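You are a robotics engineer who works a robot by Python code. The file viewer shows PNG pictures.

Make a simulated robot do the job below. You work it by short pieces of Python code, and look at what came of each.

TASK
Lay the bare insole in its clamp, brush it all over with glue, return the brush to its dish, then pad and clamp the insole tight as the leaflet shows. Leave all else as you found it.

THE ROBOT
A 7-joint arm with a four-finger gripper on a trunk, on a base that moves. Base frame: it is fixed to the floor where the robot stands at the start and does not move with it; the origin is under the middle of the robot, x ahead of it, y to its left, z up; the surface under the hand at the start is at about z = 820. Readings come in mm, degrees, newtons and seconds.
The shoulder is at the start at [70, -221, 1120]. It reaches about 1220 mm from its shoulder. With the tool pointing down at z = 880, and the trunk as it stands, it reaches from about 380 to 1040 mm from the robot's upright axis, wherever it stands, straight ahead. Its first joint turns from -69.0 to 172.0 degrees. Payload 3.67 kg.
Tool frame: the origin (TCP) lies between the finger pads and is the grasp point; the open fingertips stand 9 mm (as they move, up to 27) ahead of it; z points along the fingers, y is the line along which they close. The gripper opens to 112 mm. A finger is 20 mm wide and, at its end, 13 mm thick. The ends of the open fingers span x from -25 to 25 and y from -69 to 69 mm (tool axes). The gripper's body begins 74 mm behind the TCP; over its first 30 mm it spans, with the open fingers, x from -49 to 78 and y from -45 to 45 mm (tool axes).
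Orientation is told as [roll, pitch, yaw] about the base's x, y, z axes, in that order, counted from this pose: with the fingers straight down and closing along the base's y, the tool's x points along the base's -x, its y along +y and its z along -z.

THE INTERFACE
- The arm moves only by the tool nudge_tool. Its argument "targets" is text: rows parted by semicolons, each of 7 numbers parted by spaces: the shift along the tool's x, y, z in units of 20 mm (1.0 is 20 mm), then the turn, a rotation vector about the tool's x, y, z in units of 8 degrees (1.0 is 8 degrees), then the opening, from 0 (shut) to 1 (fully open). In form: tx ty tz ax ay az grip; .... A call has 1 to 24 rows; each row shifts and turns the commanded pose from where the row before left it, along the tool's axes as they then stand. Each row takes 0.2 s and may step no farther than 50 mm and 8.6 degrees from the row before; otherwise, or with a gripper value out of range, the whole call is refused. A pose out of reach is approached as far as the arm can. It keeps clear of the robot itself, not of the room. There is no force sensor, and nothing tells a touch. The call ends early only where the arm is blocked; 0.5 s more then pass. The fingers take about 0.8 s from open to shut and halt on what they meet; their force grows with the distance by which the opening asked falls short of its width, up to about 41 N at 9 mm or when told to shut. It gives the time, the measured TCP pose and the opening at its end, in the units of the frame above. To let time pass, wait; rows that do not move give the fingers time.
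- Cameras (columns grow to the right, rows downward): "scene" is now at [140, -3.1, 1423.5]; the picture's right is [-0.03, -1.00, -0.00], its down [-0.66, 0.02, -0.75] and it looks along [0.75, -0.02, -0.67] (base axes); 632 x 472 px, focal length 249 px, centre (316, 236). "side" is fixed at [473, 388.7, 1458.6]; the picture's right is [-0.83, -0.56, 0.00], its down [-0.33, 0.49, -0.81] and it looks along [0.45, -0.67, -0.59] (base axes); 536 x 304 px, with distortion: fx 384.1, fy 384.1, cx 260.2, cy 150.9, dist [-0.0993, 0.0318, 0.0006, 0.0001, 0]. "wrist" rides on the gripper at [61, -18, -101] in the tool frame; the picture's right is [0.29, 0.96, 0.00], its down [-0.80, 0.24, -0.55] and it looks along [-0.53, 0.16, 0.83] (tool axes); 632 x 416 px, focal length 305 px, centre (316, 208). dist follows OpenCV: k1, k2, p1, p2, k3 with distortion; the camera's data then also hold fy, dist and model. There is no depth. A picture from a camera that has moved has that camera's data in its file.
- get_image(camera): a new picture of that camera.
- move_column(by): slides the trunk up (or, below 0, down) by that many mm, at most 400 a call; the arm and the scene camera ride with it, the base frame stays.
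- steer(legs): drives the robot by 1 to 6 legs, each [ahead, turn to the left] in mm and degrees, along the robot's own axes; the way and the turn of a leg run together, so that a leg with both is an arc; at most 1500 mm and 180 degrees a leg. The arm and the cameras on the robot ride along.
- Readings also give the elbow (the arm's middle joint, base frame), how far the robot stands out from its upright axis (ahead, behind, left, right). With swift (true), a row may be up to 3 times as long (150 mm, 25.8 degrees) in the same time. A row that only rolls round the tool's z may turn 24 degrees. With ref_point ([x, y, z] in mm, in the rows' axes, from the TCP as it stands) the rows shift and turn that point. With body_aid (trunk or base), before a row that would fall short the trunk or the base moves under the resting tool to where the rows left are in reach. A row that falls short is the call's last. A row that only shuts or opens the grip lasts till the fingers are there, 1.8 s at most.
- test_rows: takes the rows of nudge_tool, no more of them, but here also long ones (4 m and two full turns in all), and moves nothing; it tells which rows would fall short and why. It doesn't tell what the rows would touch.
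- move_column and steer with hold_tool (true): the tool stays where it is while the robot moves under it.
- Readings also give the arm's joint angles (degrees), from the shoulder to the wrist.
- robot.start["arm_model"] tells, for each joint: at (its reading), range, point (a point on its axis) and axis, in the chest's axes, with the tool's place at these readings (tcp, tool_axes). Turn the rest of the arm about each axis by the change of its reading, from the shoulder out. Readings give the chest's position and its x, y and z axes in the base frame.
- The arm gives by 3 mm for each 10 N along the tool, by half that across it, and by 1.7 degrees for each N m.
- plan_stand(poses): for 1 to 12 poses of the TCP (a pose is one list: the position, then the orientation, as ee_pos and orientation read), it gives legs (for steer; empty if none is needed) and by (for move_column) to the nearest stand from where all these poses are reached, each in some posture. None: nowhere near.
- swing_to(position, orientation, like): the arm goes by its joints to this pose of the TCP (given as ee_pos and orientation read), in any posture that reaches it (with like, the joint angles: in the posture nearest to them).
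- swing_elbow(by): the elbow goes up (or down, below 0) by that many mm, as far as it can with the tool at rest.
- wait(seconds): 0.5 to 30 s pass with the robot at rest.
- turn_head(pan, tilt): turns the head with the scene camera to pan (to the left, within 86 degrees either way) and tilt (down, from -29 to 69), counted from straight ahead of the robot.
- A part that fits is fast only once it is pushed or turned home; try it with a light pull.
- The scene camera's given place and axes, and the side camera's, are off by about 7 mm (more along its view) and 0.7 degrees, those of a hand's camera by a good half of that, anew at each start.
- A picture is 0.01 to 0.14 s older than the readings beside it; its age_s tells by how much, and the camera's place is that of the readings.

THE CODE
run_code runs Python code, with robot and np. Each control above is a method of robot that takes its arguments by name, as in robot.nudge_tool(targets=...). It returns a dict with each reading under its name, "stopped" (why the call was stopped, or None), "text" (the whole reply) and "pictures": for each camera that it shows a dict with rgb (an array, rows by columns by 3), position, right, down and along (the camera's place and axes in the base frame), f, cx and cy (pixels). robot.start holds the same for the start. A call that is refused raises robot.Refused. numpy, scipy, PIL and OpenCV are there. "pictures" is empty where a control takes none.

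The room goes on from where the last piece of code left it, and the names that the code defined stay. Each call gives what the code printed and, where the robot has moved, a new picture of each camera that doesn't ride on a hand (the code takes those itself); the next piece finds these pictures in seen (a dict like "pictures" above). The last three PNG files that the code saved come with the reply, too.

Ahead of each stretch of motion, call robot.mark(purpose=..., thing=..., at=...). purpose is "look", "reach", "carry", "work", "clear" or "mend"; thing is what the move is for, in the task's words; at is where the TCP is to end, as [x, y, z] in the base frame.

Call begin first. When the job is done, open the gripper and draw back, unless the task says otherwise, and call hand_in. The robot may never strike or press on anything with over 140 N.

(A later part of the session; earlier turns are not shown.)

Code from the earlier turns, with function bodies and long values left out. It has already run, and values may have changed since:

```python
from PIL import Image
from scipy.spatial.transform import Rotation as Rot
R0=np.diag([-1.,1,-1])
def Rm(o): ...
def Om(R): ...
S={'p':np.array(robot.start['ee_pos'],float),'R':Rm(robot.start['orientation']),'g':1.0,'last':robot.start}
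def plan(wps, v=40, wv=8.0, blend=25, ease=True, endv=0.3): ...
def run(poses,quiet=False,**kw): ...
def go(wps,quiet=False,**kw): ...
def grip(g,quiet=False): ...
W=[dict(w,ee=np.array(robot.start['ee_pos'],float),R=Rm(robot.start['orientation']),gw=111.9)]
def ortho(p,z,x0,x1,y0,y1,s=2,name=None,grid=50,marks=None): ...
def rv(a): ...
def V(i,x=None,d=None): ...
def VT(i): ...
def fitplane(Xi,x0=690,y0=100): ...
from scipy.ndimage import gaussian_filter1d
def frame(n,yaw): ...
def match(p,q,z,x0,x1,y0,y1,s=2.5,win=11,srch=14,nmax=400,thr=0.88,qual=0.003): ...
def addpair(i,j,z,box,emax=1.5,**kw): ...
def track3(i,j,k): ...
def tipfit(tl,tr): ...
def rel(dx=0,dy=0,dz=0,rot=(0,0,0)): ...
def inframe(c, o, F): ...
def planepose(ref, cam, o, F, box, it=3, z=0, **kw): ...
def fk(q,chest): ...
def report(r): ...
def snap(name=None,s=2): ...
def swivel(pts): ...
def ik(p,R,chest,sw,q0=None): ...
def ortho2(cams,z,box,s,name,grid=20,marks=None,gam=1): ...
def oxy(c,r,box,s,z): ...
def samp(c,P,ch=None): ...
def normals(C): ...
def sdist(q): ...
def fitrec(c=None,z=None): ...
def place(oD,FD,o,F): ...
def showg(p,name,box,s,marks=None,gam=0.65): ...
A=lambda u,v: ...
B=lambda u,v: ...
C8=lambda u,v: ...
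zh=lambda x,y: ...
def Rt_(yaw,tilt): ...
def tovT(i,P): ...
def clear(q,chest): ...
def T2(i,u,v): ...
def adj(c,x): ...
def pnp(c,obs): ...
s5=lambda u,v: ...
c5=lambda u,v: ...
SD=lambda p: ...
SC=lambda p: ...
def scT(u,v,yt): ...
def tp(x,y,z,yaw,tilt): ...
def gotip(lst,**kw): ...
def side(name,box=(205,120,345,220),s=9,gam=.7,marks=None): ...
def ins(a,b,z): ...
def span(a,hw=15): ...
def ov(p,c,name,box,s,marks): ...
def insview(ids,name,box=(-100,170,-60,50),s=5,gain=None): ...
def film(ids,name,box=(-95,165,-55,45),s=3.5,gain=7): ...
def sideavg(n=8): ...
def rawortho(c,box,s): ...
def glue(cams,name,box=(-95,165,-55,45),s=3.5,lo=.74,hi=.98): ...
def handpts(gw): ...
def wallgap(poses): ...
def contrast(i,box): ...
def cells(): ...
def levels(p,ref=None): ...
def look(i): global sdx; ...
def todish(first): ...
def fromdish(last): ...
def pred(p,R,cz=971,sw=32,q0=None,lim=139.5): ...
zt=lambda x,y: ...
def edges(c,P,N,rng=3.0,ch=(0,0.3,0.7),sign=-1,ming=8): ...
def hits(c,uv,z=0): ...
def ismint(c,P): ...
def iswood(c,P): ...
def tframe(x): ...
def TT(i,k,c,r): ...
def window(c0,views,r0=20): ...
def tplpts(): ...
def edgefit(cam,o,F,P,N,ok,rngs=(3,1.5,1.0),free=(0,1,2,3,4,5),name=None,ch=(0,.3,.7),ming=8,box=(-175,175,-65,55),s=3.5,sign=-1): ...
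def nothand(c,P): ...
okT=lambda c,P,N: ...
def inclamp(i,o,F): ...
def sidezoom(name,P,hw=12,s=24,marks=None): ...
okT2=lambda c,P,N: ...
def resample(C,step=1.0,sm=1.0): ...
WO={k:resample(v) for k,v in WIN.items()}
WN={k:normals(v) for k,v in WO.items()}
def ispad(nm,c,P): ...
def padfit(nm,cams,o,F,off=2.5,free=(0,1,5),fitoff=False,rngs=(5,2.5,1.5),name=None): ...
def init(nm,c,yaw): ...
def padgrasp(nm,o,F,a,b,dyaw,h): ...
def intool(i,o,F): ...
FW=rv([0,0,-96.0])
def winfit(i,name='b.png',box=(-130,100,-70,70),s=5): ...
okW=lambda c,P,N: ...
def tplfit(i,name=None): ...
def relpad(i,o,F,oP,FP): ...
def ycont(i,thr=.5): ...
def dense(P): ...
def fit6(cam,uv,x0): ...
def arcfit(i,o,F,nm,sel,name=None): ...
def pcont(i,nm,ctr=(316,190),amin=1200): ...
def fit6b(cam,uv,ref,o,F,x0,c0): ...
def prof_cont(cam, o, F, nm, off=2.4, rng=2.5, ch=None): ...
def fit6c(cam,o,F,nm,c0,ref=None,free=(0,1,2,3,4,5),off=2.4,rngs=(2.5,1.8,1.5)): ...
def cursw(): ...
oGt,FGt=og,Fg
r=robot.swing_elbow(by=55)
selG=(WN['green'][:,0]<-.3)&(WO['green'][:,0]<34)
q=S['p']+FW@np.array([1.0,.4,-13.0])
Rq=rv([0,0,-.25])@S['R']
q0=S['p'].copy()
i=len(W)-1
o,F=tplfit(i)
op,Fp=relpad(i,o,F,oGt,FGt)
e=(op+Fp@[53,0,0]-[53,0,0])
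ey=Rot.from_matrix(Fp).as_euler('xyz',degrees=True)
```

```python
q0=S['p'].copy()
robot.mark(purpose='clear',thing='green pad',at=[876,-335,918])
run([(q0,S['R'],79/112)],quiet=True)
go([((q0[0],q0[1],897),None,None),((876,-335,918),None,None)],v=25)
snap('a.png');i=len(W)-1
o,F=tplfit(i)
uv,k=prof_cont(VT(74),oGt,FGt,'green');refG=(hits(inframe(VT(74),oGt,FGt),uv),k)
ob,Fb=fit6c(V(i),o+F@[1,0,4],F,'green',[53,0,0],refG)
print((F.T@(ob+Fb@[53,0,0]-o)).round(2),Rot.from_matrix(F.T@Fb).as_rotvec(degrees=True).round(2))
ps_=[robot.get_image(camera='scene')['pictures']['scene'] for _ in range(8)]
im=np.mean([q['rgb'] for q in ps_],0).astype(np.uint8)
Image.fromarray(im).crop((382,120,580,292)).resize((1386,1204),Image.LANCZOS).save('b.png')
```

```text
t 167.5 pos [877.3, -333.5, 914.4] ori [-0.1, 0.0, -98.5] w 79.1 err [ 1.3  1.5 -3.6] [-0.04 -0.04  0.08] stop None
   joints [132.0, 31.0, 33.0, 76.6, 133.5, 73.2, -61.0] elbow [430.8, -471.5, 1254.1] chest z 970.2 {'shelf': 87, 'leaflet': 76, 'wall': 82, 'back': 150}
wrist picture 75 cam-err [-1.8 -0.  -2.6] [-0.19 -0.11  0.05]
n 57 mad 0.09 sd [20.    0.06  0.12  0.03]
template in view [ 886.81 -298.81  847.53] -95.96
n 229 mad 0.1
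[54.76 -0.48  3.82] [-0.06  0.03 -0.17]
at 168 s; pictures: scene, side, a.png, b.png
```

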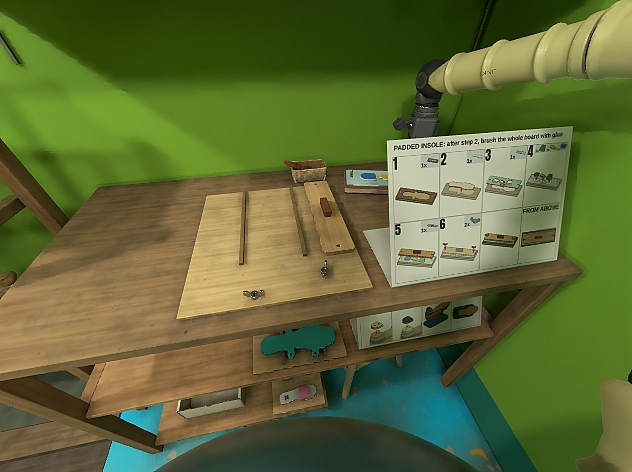

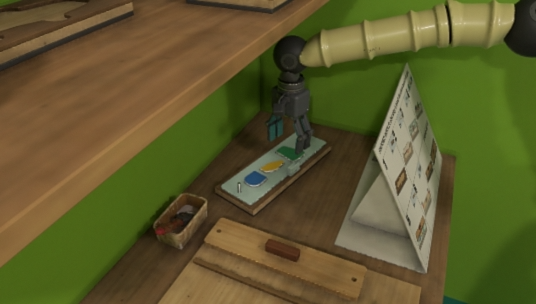

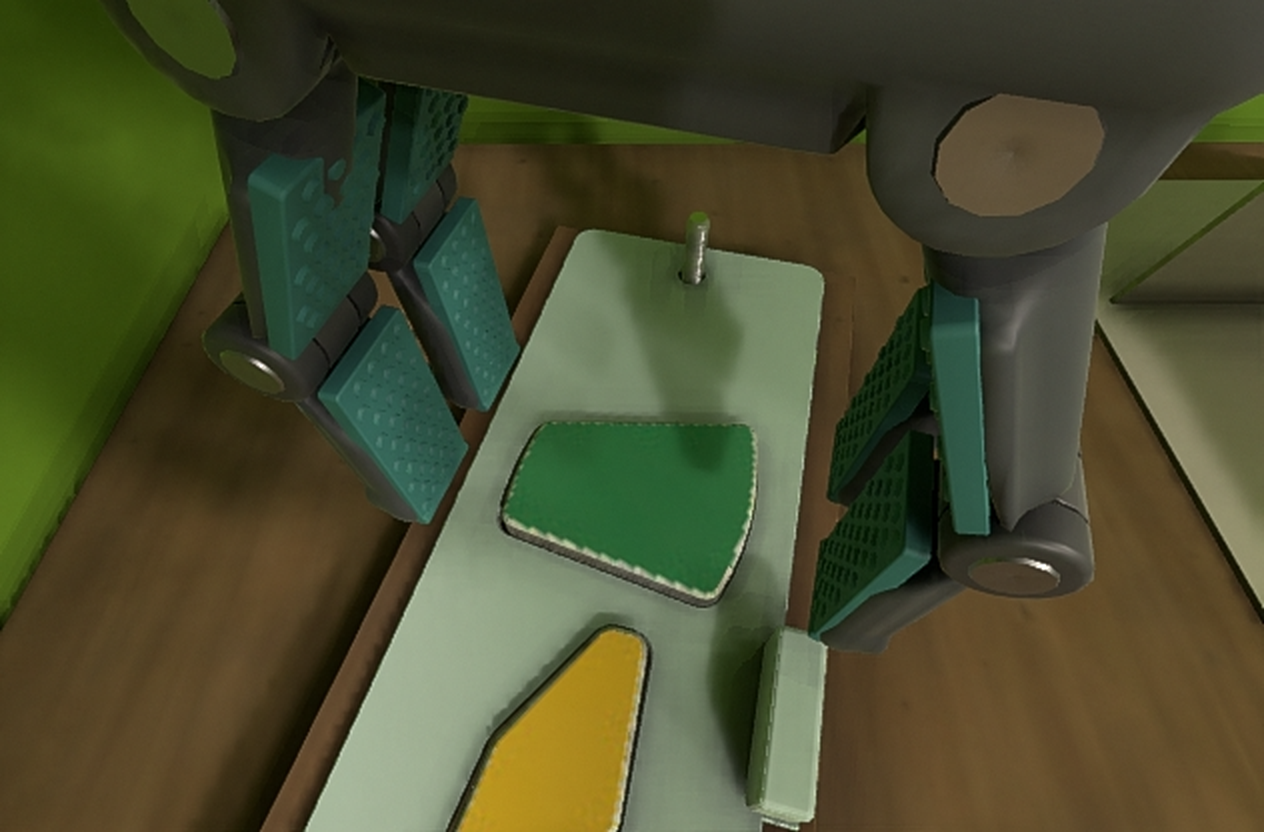

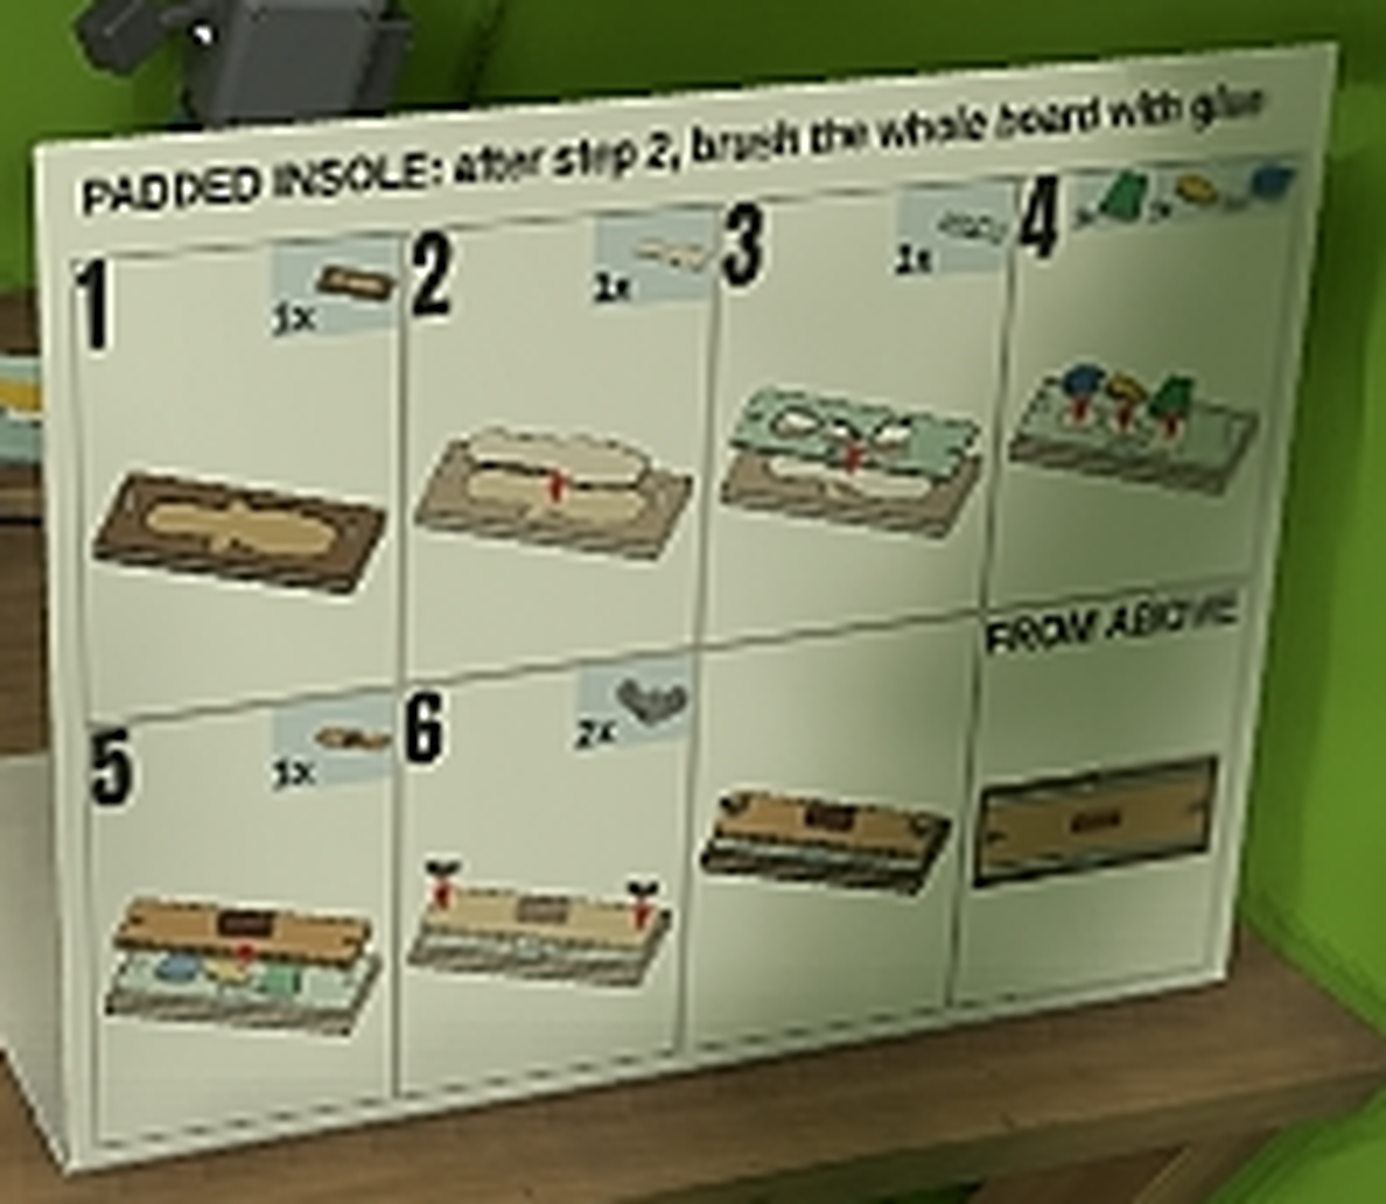

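```python
sw=cursw();print(sw)
hov=np.array([722,-52,903.]);Rh=Rm((0,0,8.7))
wps=[((850,-215,922),(0,0,-62),None),((775,-85,922),(0,0,-14),50/112),((724,-53,912),Rh,46/112),(hov,Rh,46/112)]
ps=plan(wps,v=44,wv=8.4,blend=40)
print(len(ps),wallgap(ps).min())
for s_ in (sw,60):
    print([pred(p,R,sw=s_)[2]['leaflet'] for p,R,g in ps],pred([722,-52,868],Rh,sw=s_))
print([pred(p,R,sw=sw)[2]['shelf'] for p,R,g in ps])
```

```text
45.07095844195833
15 132.0
[79, 82, 85, 87, 89, 90, 90, 90, 90, 89, 87, 83, 76, 73, 64] ([133, 22, 45, 102, 128, 63, -134], np.float64(45.07095844195833), {'shelf': 117, 'leaflet': 40, 'wall': 172, 'back': 258})
[50, 52, 54, 57, 58, 60, 61, 62, 63, 63, 63, 60, 57, 54, 46] ([123, 29, 59, 102, 117, 73, -127], 60, {'shelf': 143, 'leaflet': 20, 'wall': 113, 'back': 258})
[84, 81, 79, 77, 75, 74, 74, 75, 75, 76, 79, 83, 90, 93, 101]
at 168 s; pictures: none, as the robot has not moved
```

```python
robot.mark(purpose='reach',thing='clamp lid',at=[722,-52,870])
run(ps);print(cursw())
snap('a.png');iL=len(W)-1
oL=np.array([721.5,-52.2,841.5]);FL=rv([0,0,8.7])
ortho2([inframe(V(iL),oL,FL)],0,(-80,180,-70,70),4.5,'b.png',grid=20,gam=.8)
ortho2([inframe(V(iL),oL,FL)],19,(-50,50,-30,30),10,'c.png',grid=10,gam=.7)
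```

```text
t 171.0 pos [720.9, -52.2, 901.0] ori [0.0, 0.4, 8.8] w 45.5 err [-1.1 -0.2 -2. ] [-0.06  0.4   0.1 ] stop None
   joints [128.8, 26.8, 55.7, 101.3, 122.4, 72.1, -130.1] elbow [454.5, -429.7, 1253.6] chest z 970.5 {'shelf': 115, 'leaflet': 52, 'wall': 130, 'back': 258}
55.38996000712063
wrist picture 76 cam-err [-0.5 -0.5 -1.6] [-0.1   0.23  0.  ]
at 171 s; pictures: scene, side, a.png, b.png, c.png
```

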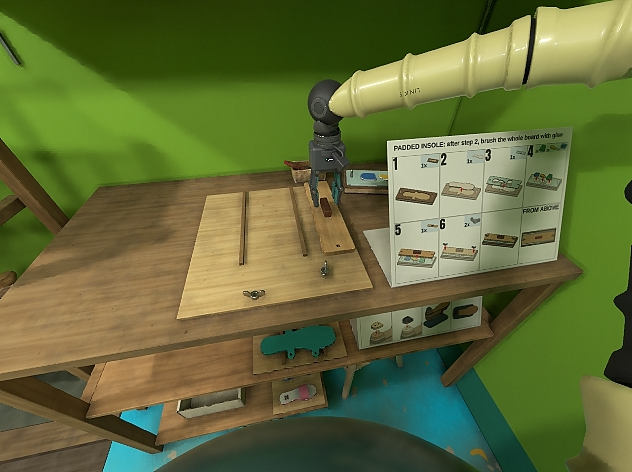

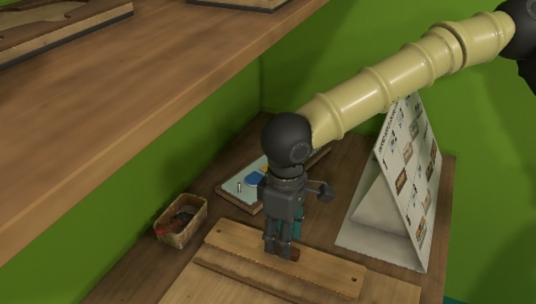

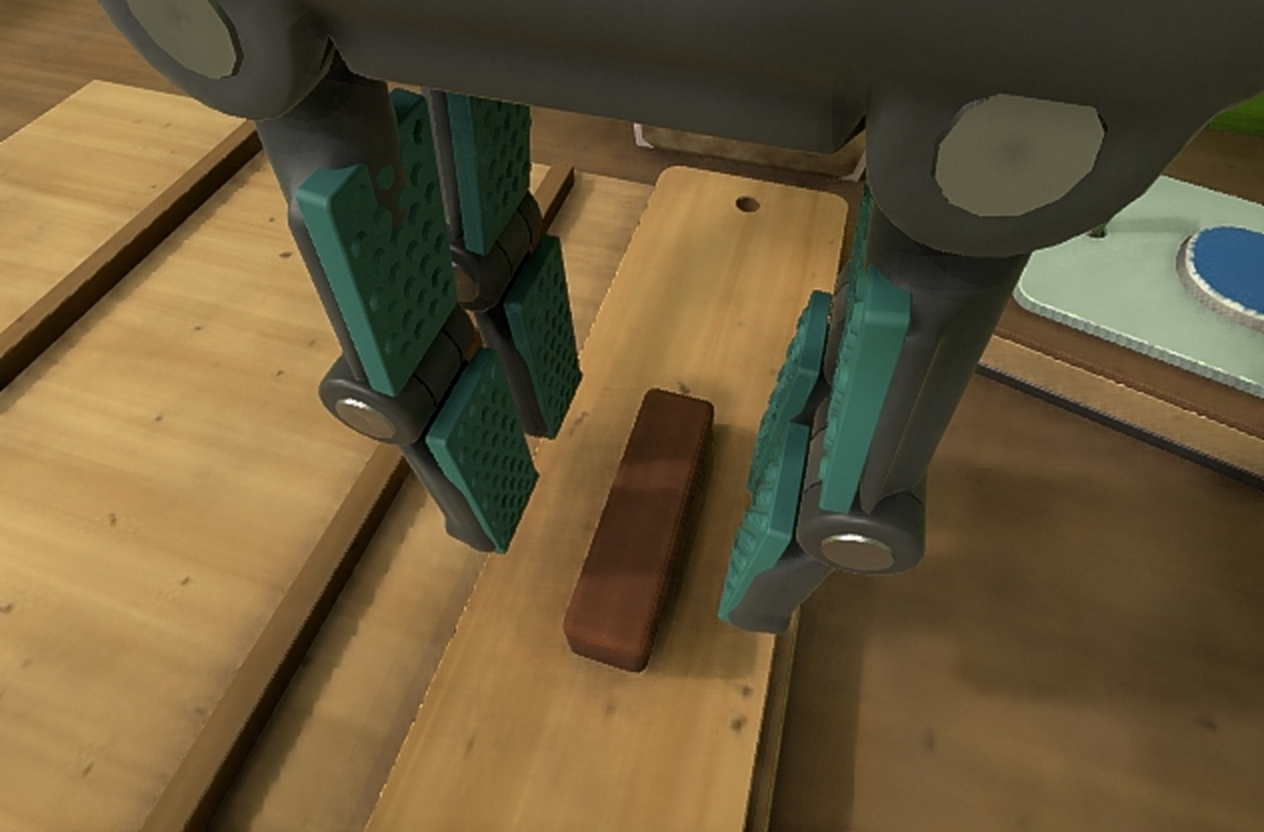

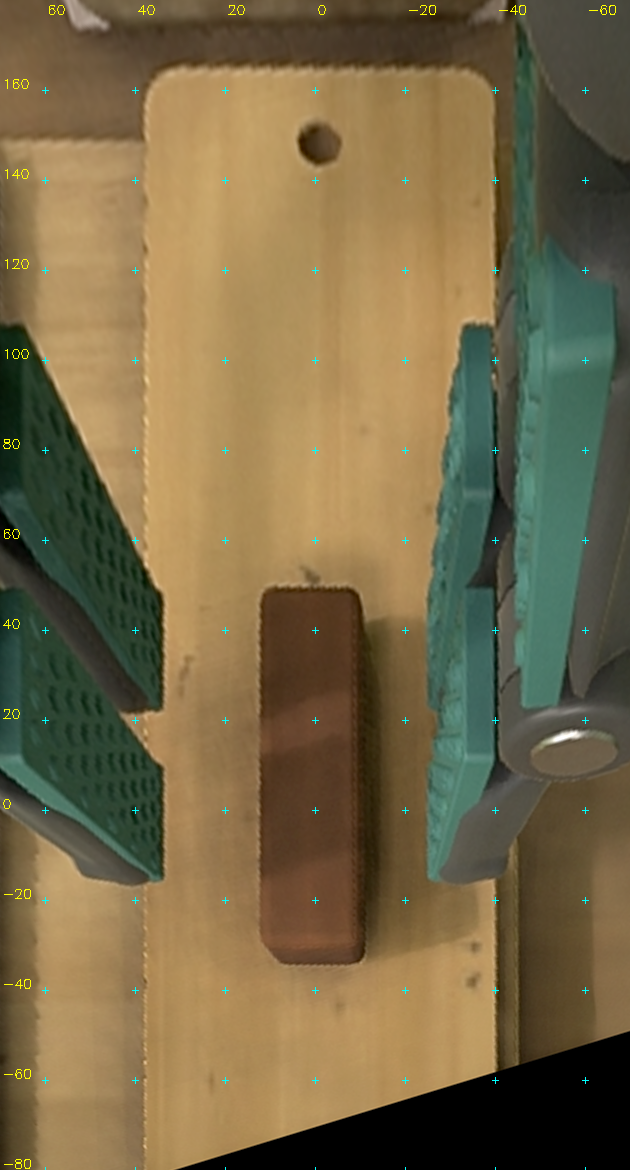

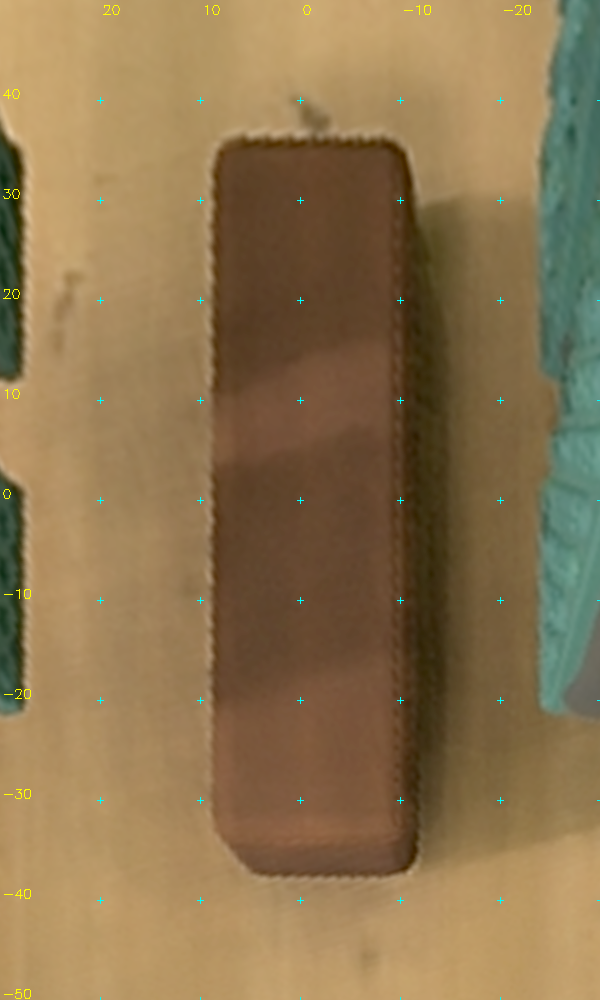

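```python
oL=oL+FL@[0.8,-1.0,-.5];FL=rv([0,0,8.72])
pg=oL+[0.8,0.3,32.0]
robot.mark(purpose='reach',thing='clamp lid',at=pg.round(1).tolist())
go([((pg[0],pg[1],886),Rh,38/112),(pg,Rh,34/112)],v=16,quiet=True)
grip(0)
snap('a.png');i=len(W)-1
ortho2([inframe(V(i),oL,FL)],0,(-80,180,-70,70),4.5,'b.png',grid=20,gam=.8)
ortho2([inframe(V(i),oL,FL)],19.5,(-50,50,-30,30),10,'c.png',grid=10,gam=.7)
```

```text
t 172.6 pos [722.2, -52.5, 870.4] ori [0.1, 0.3, 8.8] w 20.0 err [-1.   0.3 -2.6] [0.05 0.31 0.1 ] stop None
   joints [127.0, 26.9, 54.8, 102.3, 120.5, 69.9, -129.2] elbow [464.7, -430.4, 1240.2] chest z 970.7 {'shelf': 132, 'leaflet': 30, 'wall': 130, 'back': 257}
wrist picture 77 cam-err [-0.1 -0.6 -3.2] [ 0.06  0.13 -0.01]
at 173 s; pictures: scene, side, a.png, b.png, c.png
```

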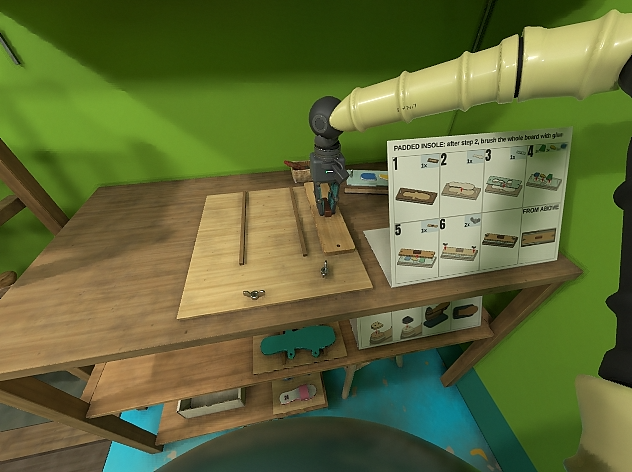

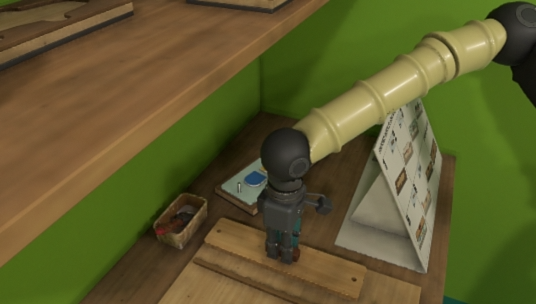

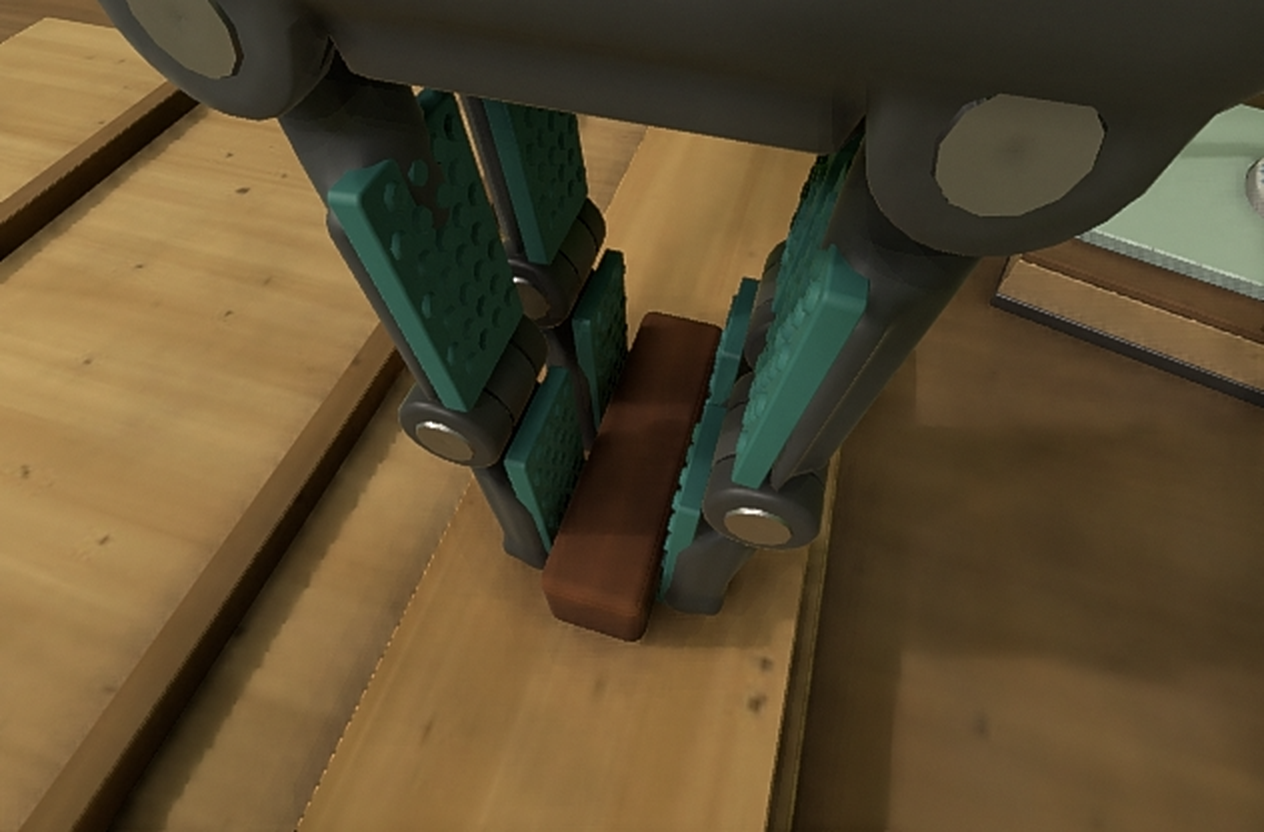

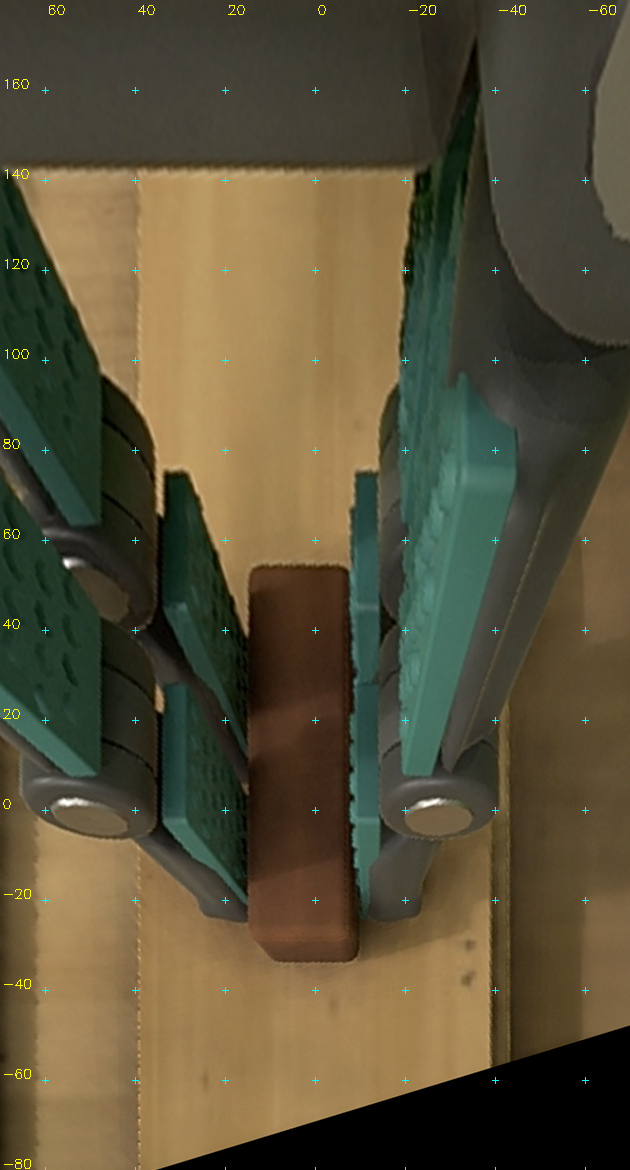

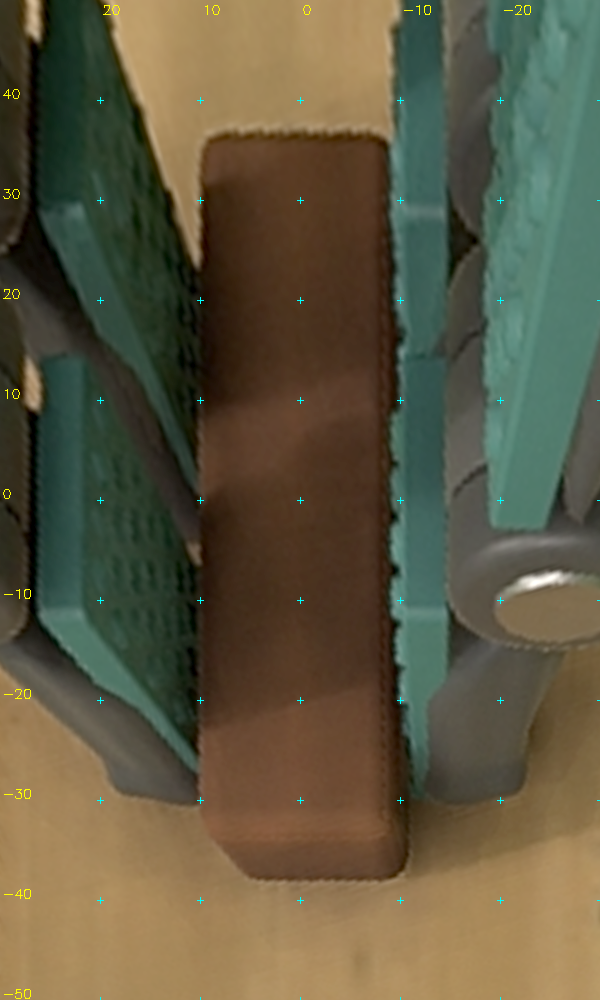

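```python
def lidedges(cam,o,F,segs,rng=2.5,ch=(.4,.4,.2)):
    out=[]
    c=inframe(cam,o,F)
    for P,N in segs:
        ds=np.arange(-rng,rng+.01,.1);pr=samp(c,P[:,None]+N[None,None,:]*ds[None,:,None],list(ch)).mean(0)
        out.append((ds,pr))
    return out
import matplotlib
matplotlib.use('Agg')
import matplotlib.pyplot as plt
def seg(p,q,n=40): return np.linspace(np.array(p,float),np.array(q,float),n)
ex,ey_,ez=np.eye(3)
segs=[(seg((-65,39,0),(-25,39,0)),ey_),(seg((110,39,0),(138,39,0)),ey_),(seg((-55,-39,0),(-20,-39,0)),-ey_),(seg((-35,-6,0),(-35,6,0)),-ex),(seg((35,-6,19.5),(35,6,19.5)),ex),(seg((-25,10,19.5),(25,10,19.5)),ey_)]
fig,ax=plt.subplots(2,3,figsize=(15,8))
for i in (76,77):
    for a_,(ds,pr) in zip(ax.ravel(),lidedges(V(i),oL,FL,segs,3)): a_.plot(ds,pr,label=str(i));a_.grid(True)
ax[0,0].legend();plt.savefig('a.png');plt.close()
ortho2([inframe(V(76),oL,FL)],0,(130,172,-45,45),12,'b.png',grid=10,gam=.8)
```

```text
Traceback (most recent call last):
  File "code123", line 8, in <module>
    import matplotlib
ModuleNotFoundError: No module named 'matplotlib'
at 173 s; pictures: none, as the robot has not moved
```

```python
def seg(p,q,n=40): return np.linspace(np.array(p,float),np.array(q,float),n)
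ex,ey_,ez=np.eye(3)
segsL=[(seg((-65,39,0),(-25,39,0)),ey_),(seg((110,39,0),(138,39,0)),ey_),(seg((-55,-39,0),(-20,-39,0)),-ey_),(seg((-35,-6,0),(-35,6,0)),-ex),(seg((35,-6,19.5),(35,6,19.5)),ex),(seg((25,10,19.5),(31,10,19.5)),ey_)]
for i in (76,77):
    print(i)
    for ds,pr in lidedges(V(i),oL,FL,segsL,3):
        g=gaussian_filter1d(pr,2,order=1)*10
        print('  max',ds[g.argmax()].round(1),g.max().round(),' min',ds[g.argmin()].round(1),g.min().round(),pr[::5].round().astype(int))
def darkctr(cam,o,F,c,R=8,z=0):
    cc=inframe(cam,o,F);xs=np.arange(-R,R,.1);X,Y=np.meshgrid(xs+c[0],xs+c[1],indexing='ij');v=samp(cc,np.stack([X,Y,np.full_like(X,z)],-1),[.5,.4,.1])
    bg=np.percentile(v,80);lo=np.percentile(v,5);m=v<(bg*.55+lo*.45);return X[m].mean().round(2),Y[m].mean().round(2),(2*np.sqrt(m.sum()*.01/np.pi)).round(2)
print('hole',darkctr(V(76),oL,FL,(147.5,0)))
for i in (76,77): print([darkctr(V(i),oL,FL,c,R=3) for c in((-30.6,-34.3),(-38,-34.2))])
ortho2([inframe(V(76),oL,FL)],0,(130,172,-45,45),12,'b.png',grid=10,gam=.8)
```

```text
76
  max -0.5 18.0  min 0.3 -52.0 [127 123 122 121 121 125 131 101 100 102 102 103 103]
  max 1.2 6.0  min -0.1 -32.0 [146 146 145 145 146 144 129 115 115 118 119 120 121]
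  max 2.2 18.0  min 0.1 -125.0 [134 137 138 139 139 149 106  47  37  45  47  56  60]
  max 0.0 91.0  min 0.8 -11.0 [ 61  59  57  56  54  48  78 112 104 106 108 109 111]
  max 0.4 100.0  min 1.5 -23.0 [ 46  46  46  48  47  38  39  86 122 113 106 108 110]
  max -0.2 103.0  min 0.7 -16.0 [ 41  42  44  46  40  48 104 118 109 109 109 110 111]
77
  max -0.3 12.0  min 0.4 -41.0 [114 110 109 108 108 108 115  96  90  92  92  93  94]
  max 1.5 5.0  min 0.4 -32.0 [131 132 132 131 130 132 130 115 104 106 108 109 110]
  max 1.5 20.0  min -0.2 -108.0 [118 120 121 122 123 124  67  32  37  44  52  55  59]
  max -1.2 85.0  min -2.0 -9.0 [ 49  48  46  43  93  90  91  93  96  98 100 102 105]
  max 1.9 97.0  min 0.9 -16.0 [ 37  37  38  39  39  40  41  42  34  38  89 114 106]
  max 0.0 129.0  min 2.6 -61.0 [ 22  20  20  18  15  10  52 108  96  83  65  43  12]
hole (np.float64(147.91), np.float64(0.15), np.float64(9.54))
[(np.float64(-30.17), np.float64(-33.63), np.float64(3.65)), (np.float64(-38.57), np.float64(-34.12), np.float64(3.18))]
[(np.float64(-29.83), np.float64(-34.05), np.float64(3.09)), (np.float64(-37.38), np.float64(-33.92), np.float64(3.25))]
at 173 s; pictures: b.png
```

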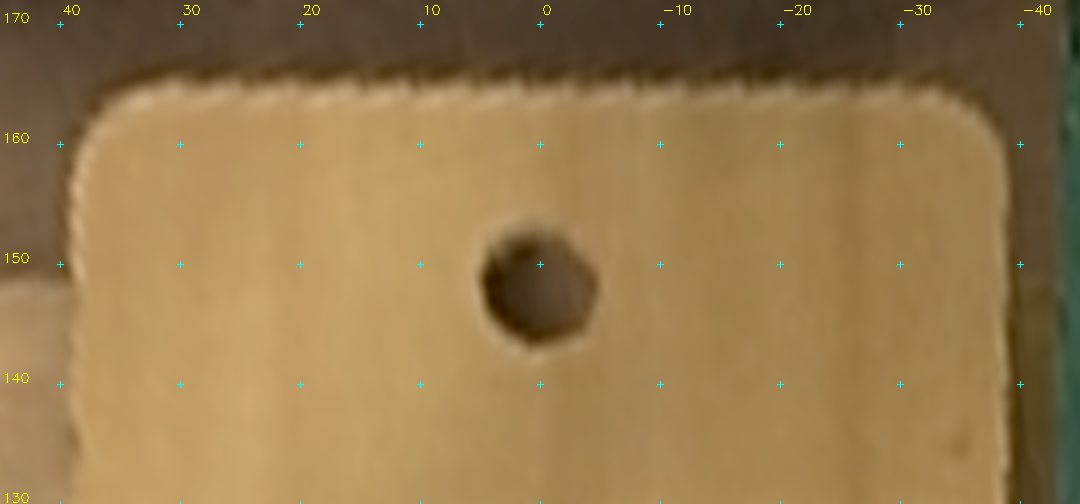

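```python
oLt,FLt=intool(77,oL+FL@[1.25,.27,0],FL@rv([0,0,.1]));print(oLt,Rot.from_matrix(R0@FLt).as_rotvec(degrees=True))
oT=np.array([886.4,-299.3,848.0])
pl,Rl=place(oT+FW@[0,-58,53],FW,oLt,FLt);print(pl,Om(Rl))
wps=[((S['p'][0],S['p'][1],905),None,None),((735,-56,930),(0,0,2),None),((800,-115,932),(0,0,-42),None),((828,-225,931),(0,0,-80),None),(pl,Rl,None)]
ps=plan(wps,v=34,wv=7,blend=45)
lidpts=np.array([[a,b,-14] for a in np.linspace(-165,165,23) for b in(-39,39)])
def segd(P,a,b):
    a=np.array(a,float);b=np.array(b,float);t=np.clip((P-a)@(b-a)/((b-a)@(b-a)),0,1);return np.linalg.norm(P-a-np.outer(t,b-a),axis=1).min()
for p,R,g in ps:
    Q=p+(oLt+lidpts@FLt.T)@R.T
    print(p.round(),round(Om(R)[2]),'zbot',Q[:,2].min().round(),'leaflet',round(min(segd(Q[:,:2],(651,-150),(713,-554)),segd(Q[:,:2],(651,-150),(520,-170)))),'dish',round(np.linalg.norm(Q[:,:2]-[949,-4],axis=1).min()),'brush',round(segd(Q[:,:2],(937,76),(945,20))),'wall',round((1023.8-.155*Q[:,1]-Q[:,0]).min()),round((Q[:,1]+540-(Q[:,0]-1086)*.17).min()),pred(p,R,sw=58)[2])
```

```text
[-1.12835084  0.10541559 29.11368614] [-0.09068334 -0.20783838  0.07369391]
[ 828.6753605  -292.20436204  930.11738572] [ 9.05500504e-02  2.07896555e-01 -9.60735297e+01]
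[723. -53. 889.] 9 zbot 846.0 leaflet 46 dish 69 brush 64 wall 141 507 {'shelf': 126, 'leaflet': 39, 'wall': 120, 'back': 256}
[729. -54. 918.] 5 zbot 874.0 leaflet 49 dish 58 brush 57 wall 132 494 {'shelf': 107, 'leaflet': 61, 'wall': 122, 'back': 251}
[745. -66. 928.] -2 zbot 884.0 leaflet 48 dish 46 brush 61 wall 116 461 {'shelf': 98, 'leaflet': 70, 'wall': 120, 'back': 237}
[752. -72. 930.] -8 zbot 886.0 leaflet 53 dish 59 brush 80 wall 110 436 {'shelf': 96, 'leaflet': 72, 'wall': 118, 'back': 231}
[761. -79. 931.] -15 zbot 887.0 leaflet 58 dish 82 brush 105 wall 106 410 {'shelf': 94, 'leaflet': 73, 'wall': 116, 'back': 224}
[770. -88. 931.] -22 zbot 887.0 leaflet 63 dish 105 brush 126 wall 102 384 {'shelf': 92, 'leaflet': 74, 'wall': 114, 'back': 216}
[779. -98. 931.] -29 zbot 888.0 leaflet 68 dish 124 brush 143 wall 102 359 {'shelf': 91, 'leaflet': 74, 'wall': 112, 'back': 208}
[ 788. -108.  932.] -35 zbot 888.0 leaflet 74 dish 139 brush 156 wall 105 336 {'shelf': 90, 'leaflet': 74, 'wall': 109, 'back': 202}
[ 795. -119.  932.] -42 zbot 888.0 leaflet 81 dish 150 brush 165 wall 111 314 {'shelf': 90, 'leaflet': 74, 'wall': 105, 'back': 196}
[ 803. -136.  932.] -49 zbot 888.0 leaflet 85 dish 157 brush 170 wall 118 288 {'shelf': 90, 'leaflet': 74, 'wall': 98, 'back': 190}
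[ 810. -154.  932.] -56 zbot 888.0 leaflet 90 dish 161 brush 171 wall 129 263 {'shelf': 90, 'leaflet': 73, 'wall': 91, 'back': 187}
[ 815. -174.  931.] -62 zbot 888.0 leaflet 95 dish 159 brush 166 wall 144 240 {'shelf': 91, 'leaflet': 72, 'wall': 83, 'back': 185}
[ 820. -193.  931.] -69 zbot 888.0 leaflet 103 dish 149 brush 154 wall 160 219 {'shelf': 92, 'leaflet': 71, 'wall': 75, 'back': 183}
[ 824. -212.  931.] -76 zbot 887.0 leaflet 113 dish 134 brush 139 wall 178 202 {'shelf': 93, 'leaflet': 70, 'wall': 68, 'back': 182}
[ 827. -235.  931.] -83 zbot 887.0 leaflet 119 dish 122 brush 133 wall 190 180 {'shelf': 95, 'leaflet': 69, 'wall': 59, 'back': 183}
[ 828. -264.  930.] -89 zbot 887.0 leaflet 97 dish 127 brush 144 wall 174 147 {'shelf': 97, 'leaflet': 67, 'wall': 47, 'back': 186}
[ 829. -284.  930.] -94 zbot 887.0 leaflet 81 dish 138 brush 157 wall 164 127 {'shelf': 99, 'leaflet': 66, 'wall': 39, 'back': 189}
[ 829. -292.  930.] -96 zbot 887.0 leaflet 74 dish 144 brush 165 wall 160 119 {'shelf': 100, 'leaflet': 65, 'wall': 36, 'back': 190}
at 173 s; pictures: none, as the robot has not moved
```

```python
for P in (pl,pl+FW@[0,58,-5],pl+FW@[0,58,-35]):
    for s_ in (50,55,60,65,70): print(P.round(),pred(P,Rl,sw=s_))
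print(robot.start['arm_model'])
```

```text
[ 829. -292.  930.] ([135, 34, 38, 86, 129, 74, -55], 50, {'shelf': 87, 'leaflet': 80, 'wall': 65, 'back': 190})
[ 829. -292.  930.] ([132, 37, 43, 86, 125, 76, -53], 55, {'shelf': 95, 'leaflet': 71, 'wall': 46, 'back': 190})
[ 829. -292.  930.] ([129, 39, 48, 86, 121, 79, -51], 60, {'shelf': 103, 'leaflet': 61, 'wall': 29, 'back': 190})
[ 829. -292.  930.] ([126, 41, 54, 86, 117, 82, -49], 65, {'shelf': 111, 'leaflet': 51, 'wall': 15, 'back': 190})
[ 829. -292.  930.] ([122, 43, 61, 86, 114, 86, -48], 70, {'shelf': 119, 'leaflet': 39, 'wall': 2, 'back': 190})
[ 886. -298.  925.] ([129, 31, 40, 75, 130, 76, -60], 50, {'shelf': 84, 'leaflet': 76, 'wall': 83, 'back': 134})
[ 886. -298.  925.] ([126, 33, 46, 75, 125, 79, -58], 55, {'shelf': 93, 'leaflet': 66, 'wall': 66, 'back': 134})
[ 886. -298.  925.] ([124, 35, 51, 75, 121, 81, -56], 60, {'shelf': 102, 'leaflet': 55, 'wall': 51, 'back': 134})
[ 886. -298.  925.] ([121, 37, 57, 75, 117, 84, -54], 65, {'shelf': 112, 'leaflet': 42, 'wall': 38, 'back': 134})
[ 886. -298.  925.] ([118, 38, 63, 75, 113, 87, -53], 70, {'shelf': 122, 'leaflet': 29, 'wall': 27, 'back': 134})
[ 886. -298.  895.] ([127, 31, 40, 76, 129, 74, -59], 50, {'shelf': 104, 'leaflet': 56, 'wall': 78, 'back': 134})
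[ 886. -298.  895.] ([125, 34, 45, 76, 124, 77, -57], 55, {'shelf': 114, 'leaflet': 45, 'wall': 62, 'back': 134})
[ 886. -298.  895.] ([122, 36, 51, 76, 120, 79, -55], 60, {'shelf': 124, 'leaflet': 34, 'wall': 47, 'back': 134})
[ 886. -298.  895.] ([119, 37, 57, 76, 116, 82, -54], 65, {'shelf': 134, 'leaflet': 21, 'wall': 34, 'back': 134})
[ 886. -298.  895.] ([116, 39, 63, 76, 112, 85, -52], 70, {'shelf': 145, 'leaflet': 8, 'wall': 23, 'back': 134})
{'at': [155.74, 47.31, 26.95, 135.06, 116.59, 61.2, -122.71], 'range': [[-66.0, 170.0], [-23.0, 147.0], [-147.0, 147.0], [2.0, 144.0], [-164.0, 164.0], [-115.0, 115.0], [-172.0, 172.0]], 'point': [[69.9, -135.6, 0.2], [69.9, -220.9, 0.2], [113.3, -335.6, 96.7], [249.4, -591.8, 319.5], [353.9, -489.6, 259.8], [508.5, -249.0, 102.5], [508.5, -249.0, 47.5]], 'axis': [[0.0, -1.0, 0.0005], [0.9117, -0.0002, -0.4108], [0.2785, -0.7348, 0.6185], [-0.144, 0.6048, 0.7833], [0.4736, 0.7371, -0.482], [-0.8414, 0.5404, -0.0004], [0.0001, -0.0005, -1.0]], 'slides': [False, False, False, False, False, False, False], 'tcp': [508.5, -249.1, -119.0], 'tool_axes': [[-1.0, 0.0, -0.0001], [0.0, 1.0, -0.0005], [0.0001, -0.0005, -1.0]]}
at 173 s; pictures: none, as the robot has not moved
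```

```python
robot.mark(purpose='carry',thing='clamp lid',at=[886.4,-298,895])
run(ps);print(cursw())
snap('a.png');i=len(W)-1
for ds,pr in lidedges(VT(i),oLt,FLt,segsL,3):
    g=gaussian_filter1d(pr,2,order=1)*10
    print('  max',ds[g.argmax()].round(1),g.max().round(),' min',ds[g.argmin()].round(1),g.min().round(),pr[::5].round().astype(int))
ortho2([inframe(V(i),oT,FW)],0,(-100,200,-90,90),3.8,'b.png',grid=20,gam=.8)
```

```text
t 176.7 pos [827.9, -292.2, 928.3] ori [-0.1, 0.0, -95.8] w 20.0 err [-0.8  0.  -1.8] [-0.19  0.21  0.27] stop None
   joints [137.5, 30.6, 31.7, 85.7, 134.5, 70.9, -58.3] elbow [397.9, -469.5, 1284.6] chest z 970.5 {'shelf': 78, 'leaflet': 90, 'wall': 92, 'back': 189}
43.87946459420604
wrist picture 78 cam-err [-1.7  1.8 -0. ] [-0.2   0.28  0.2 ]
  max -0.9 18.0  min -0.1 -144.0 [124 122 121 121 121 134  65  35  40  39  39  39  39]
  max -1.5 5.0  min -0.4 -48.0 [75 75 75 76 78 62 37 32 34 35 35 36 37]
  max -0.2 69.0  min 0.4 -132.0 [114 117 117 118 118 114 153 102  79  81  81  81  81]
  max 0.0 63.0  min -0.7 -8.0 [60 59 58 57 56 52 69 90 87 90 94 97 99]
  max 0.6 55.0  min 1.5 -7.0 [26 27 29 31 31 31 28 46 73 73 71 72 73]
  max -0.3 63.0  min 0.5 -10.0 [14 14 13 12  8 14 50 50 47 48 49 48 52]
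at 177 s; pictures: scene, side, a.png, b.png
```

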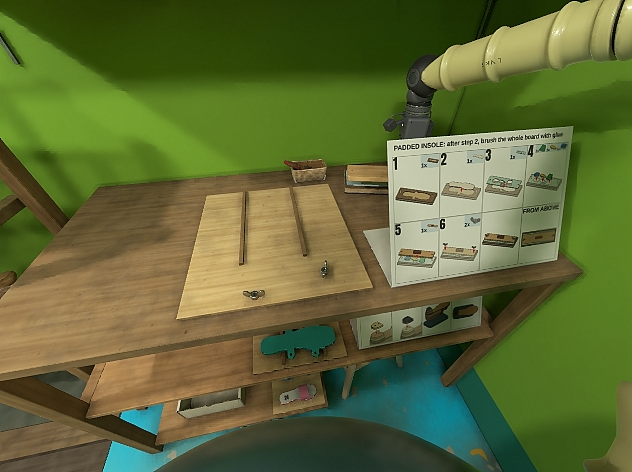

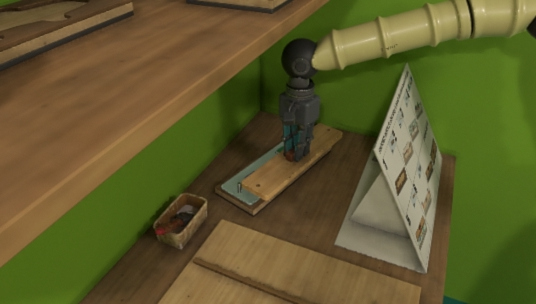

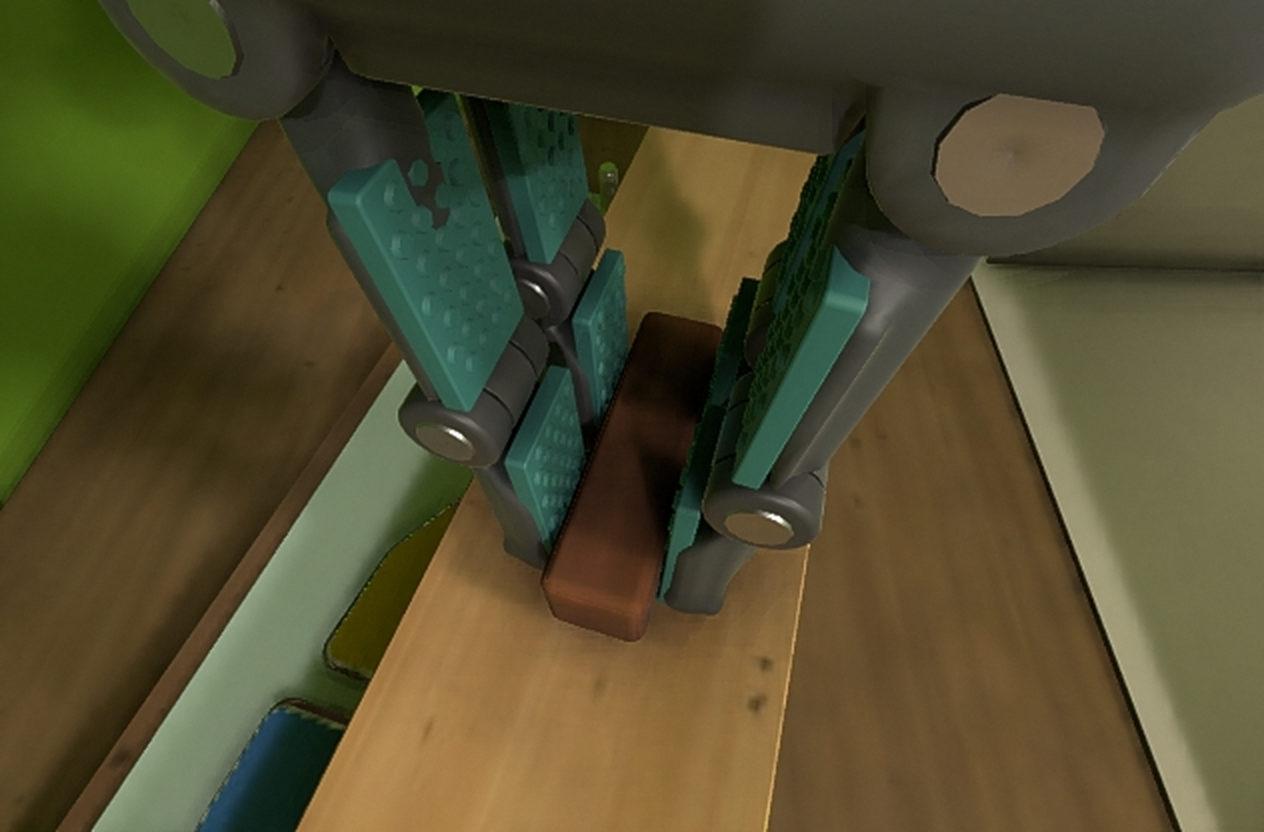

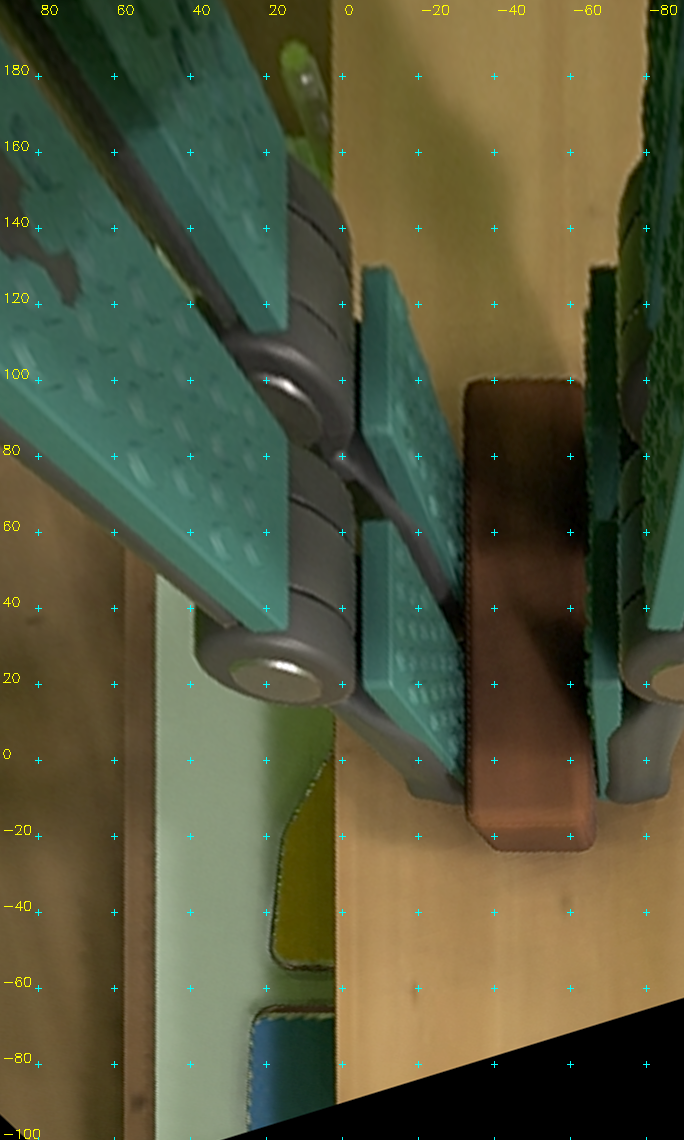

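```python
o67,F67=tplfit(67);o63,F63=tplfit(63);o75,F75=tplfit(73)
ortho2([inframe(V(67),o67,F67),inframe(V(78),oT,FW)],0,(-75,-40,0,65),14,'a.png',grid=5,gam=.7)
ims=[ortho(inframe(V(i),o,F),z,-158,-138,-10,10,20,grid=5) for i,o,F in((67,o67,F67),(63,o63,F63)) for z in(0,27)]
Image.fromarray(np.concatenate([np.concatenate(ims[:2],1),np.concatenate(ims[2:],1)],0)).save('b.png')
ims=[ortho(inframe(V(i),o,F),z,133,163,-12,12,14,grid=5) for i,o,F in((73,o75,F75),(78,oT,FW)) for z in(0,27)]
im=np.concatenate([np.concatenate(ims[:2],1),np.concatenate(ims[2:],1)],0);Image.fromarray((255*(im/255.)**.6).astype(np.uint8)).save('c.png')
print(inframe(V(78),oT,FW)['position'],inframe(V(73),o75,F75)['position'],inframe(V(67),o67,F67)['position'])
```

```text
n 44 mad 0.0 sd [0.08 0.07 0.11 0.03]
template in view [ 886.85 -299.62  848.35] -95.96
n 52 mad 0.0 sd [0.07 0.06 0.12 0.03]
template in view [ 886.98 -299.62  848.1 ] -95.99
n 32 mad 0.02 sd [0.29 0.1  0.17 0.04]
template in view [ 886.87 -298.77  847.63] -95.9
[-64.15882729 -76.36543076 180.01365787] [ -8.77771921 -14.17643822 129.34345386] [-152.78692249  -17.51955604  126.44597133]
at 177 s; pictures: a.png, b.png, c.png
```

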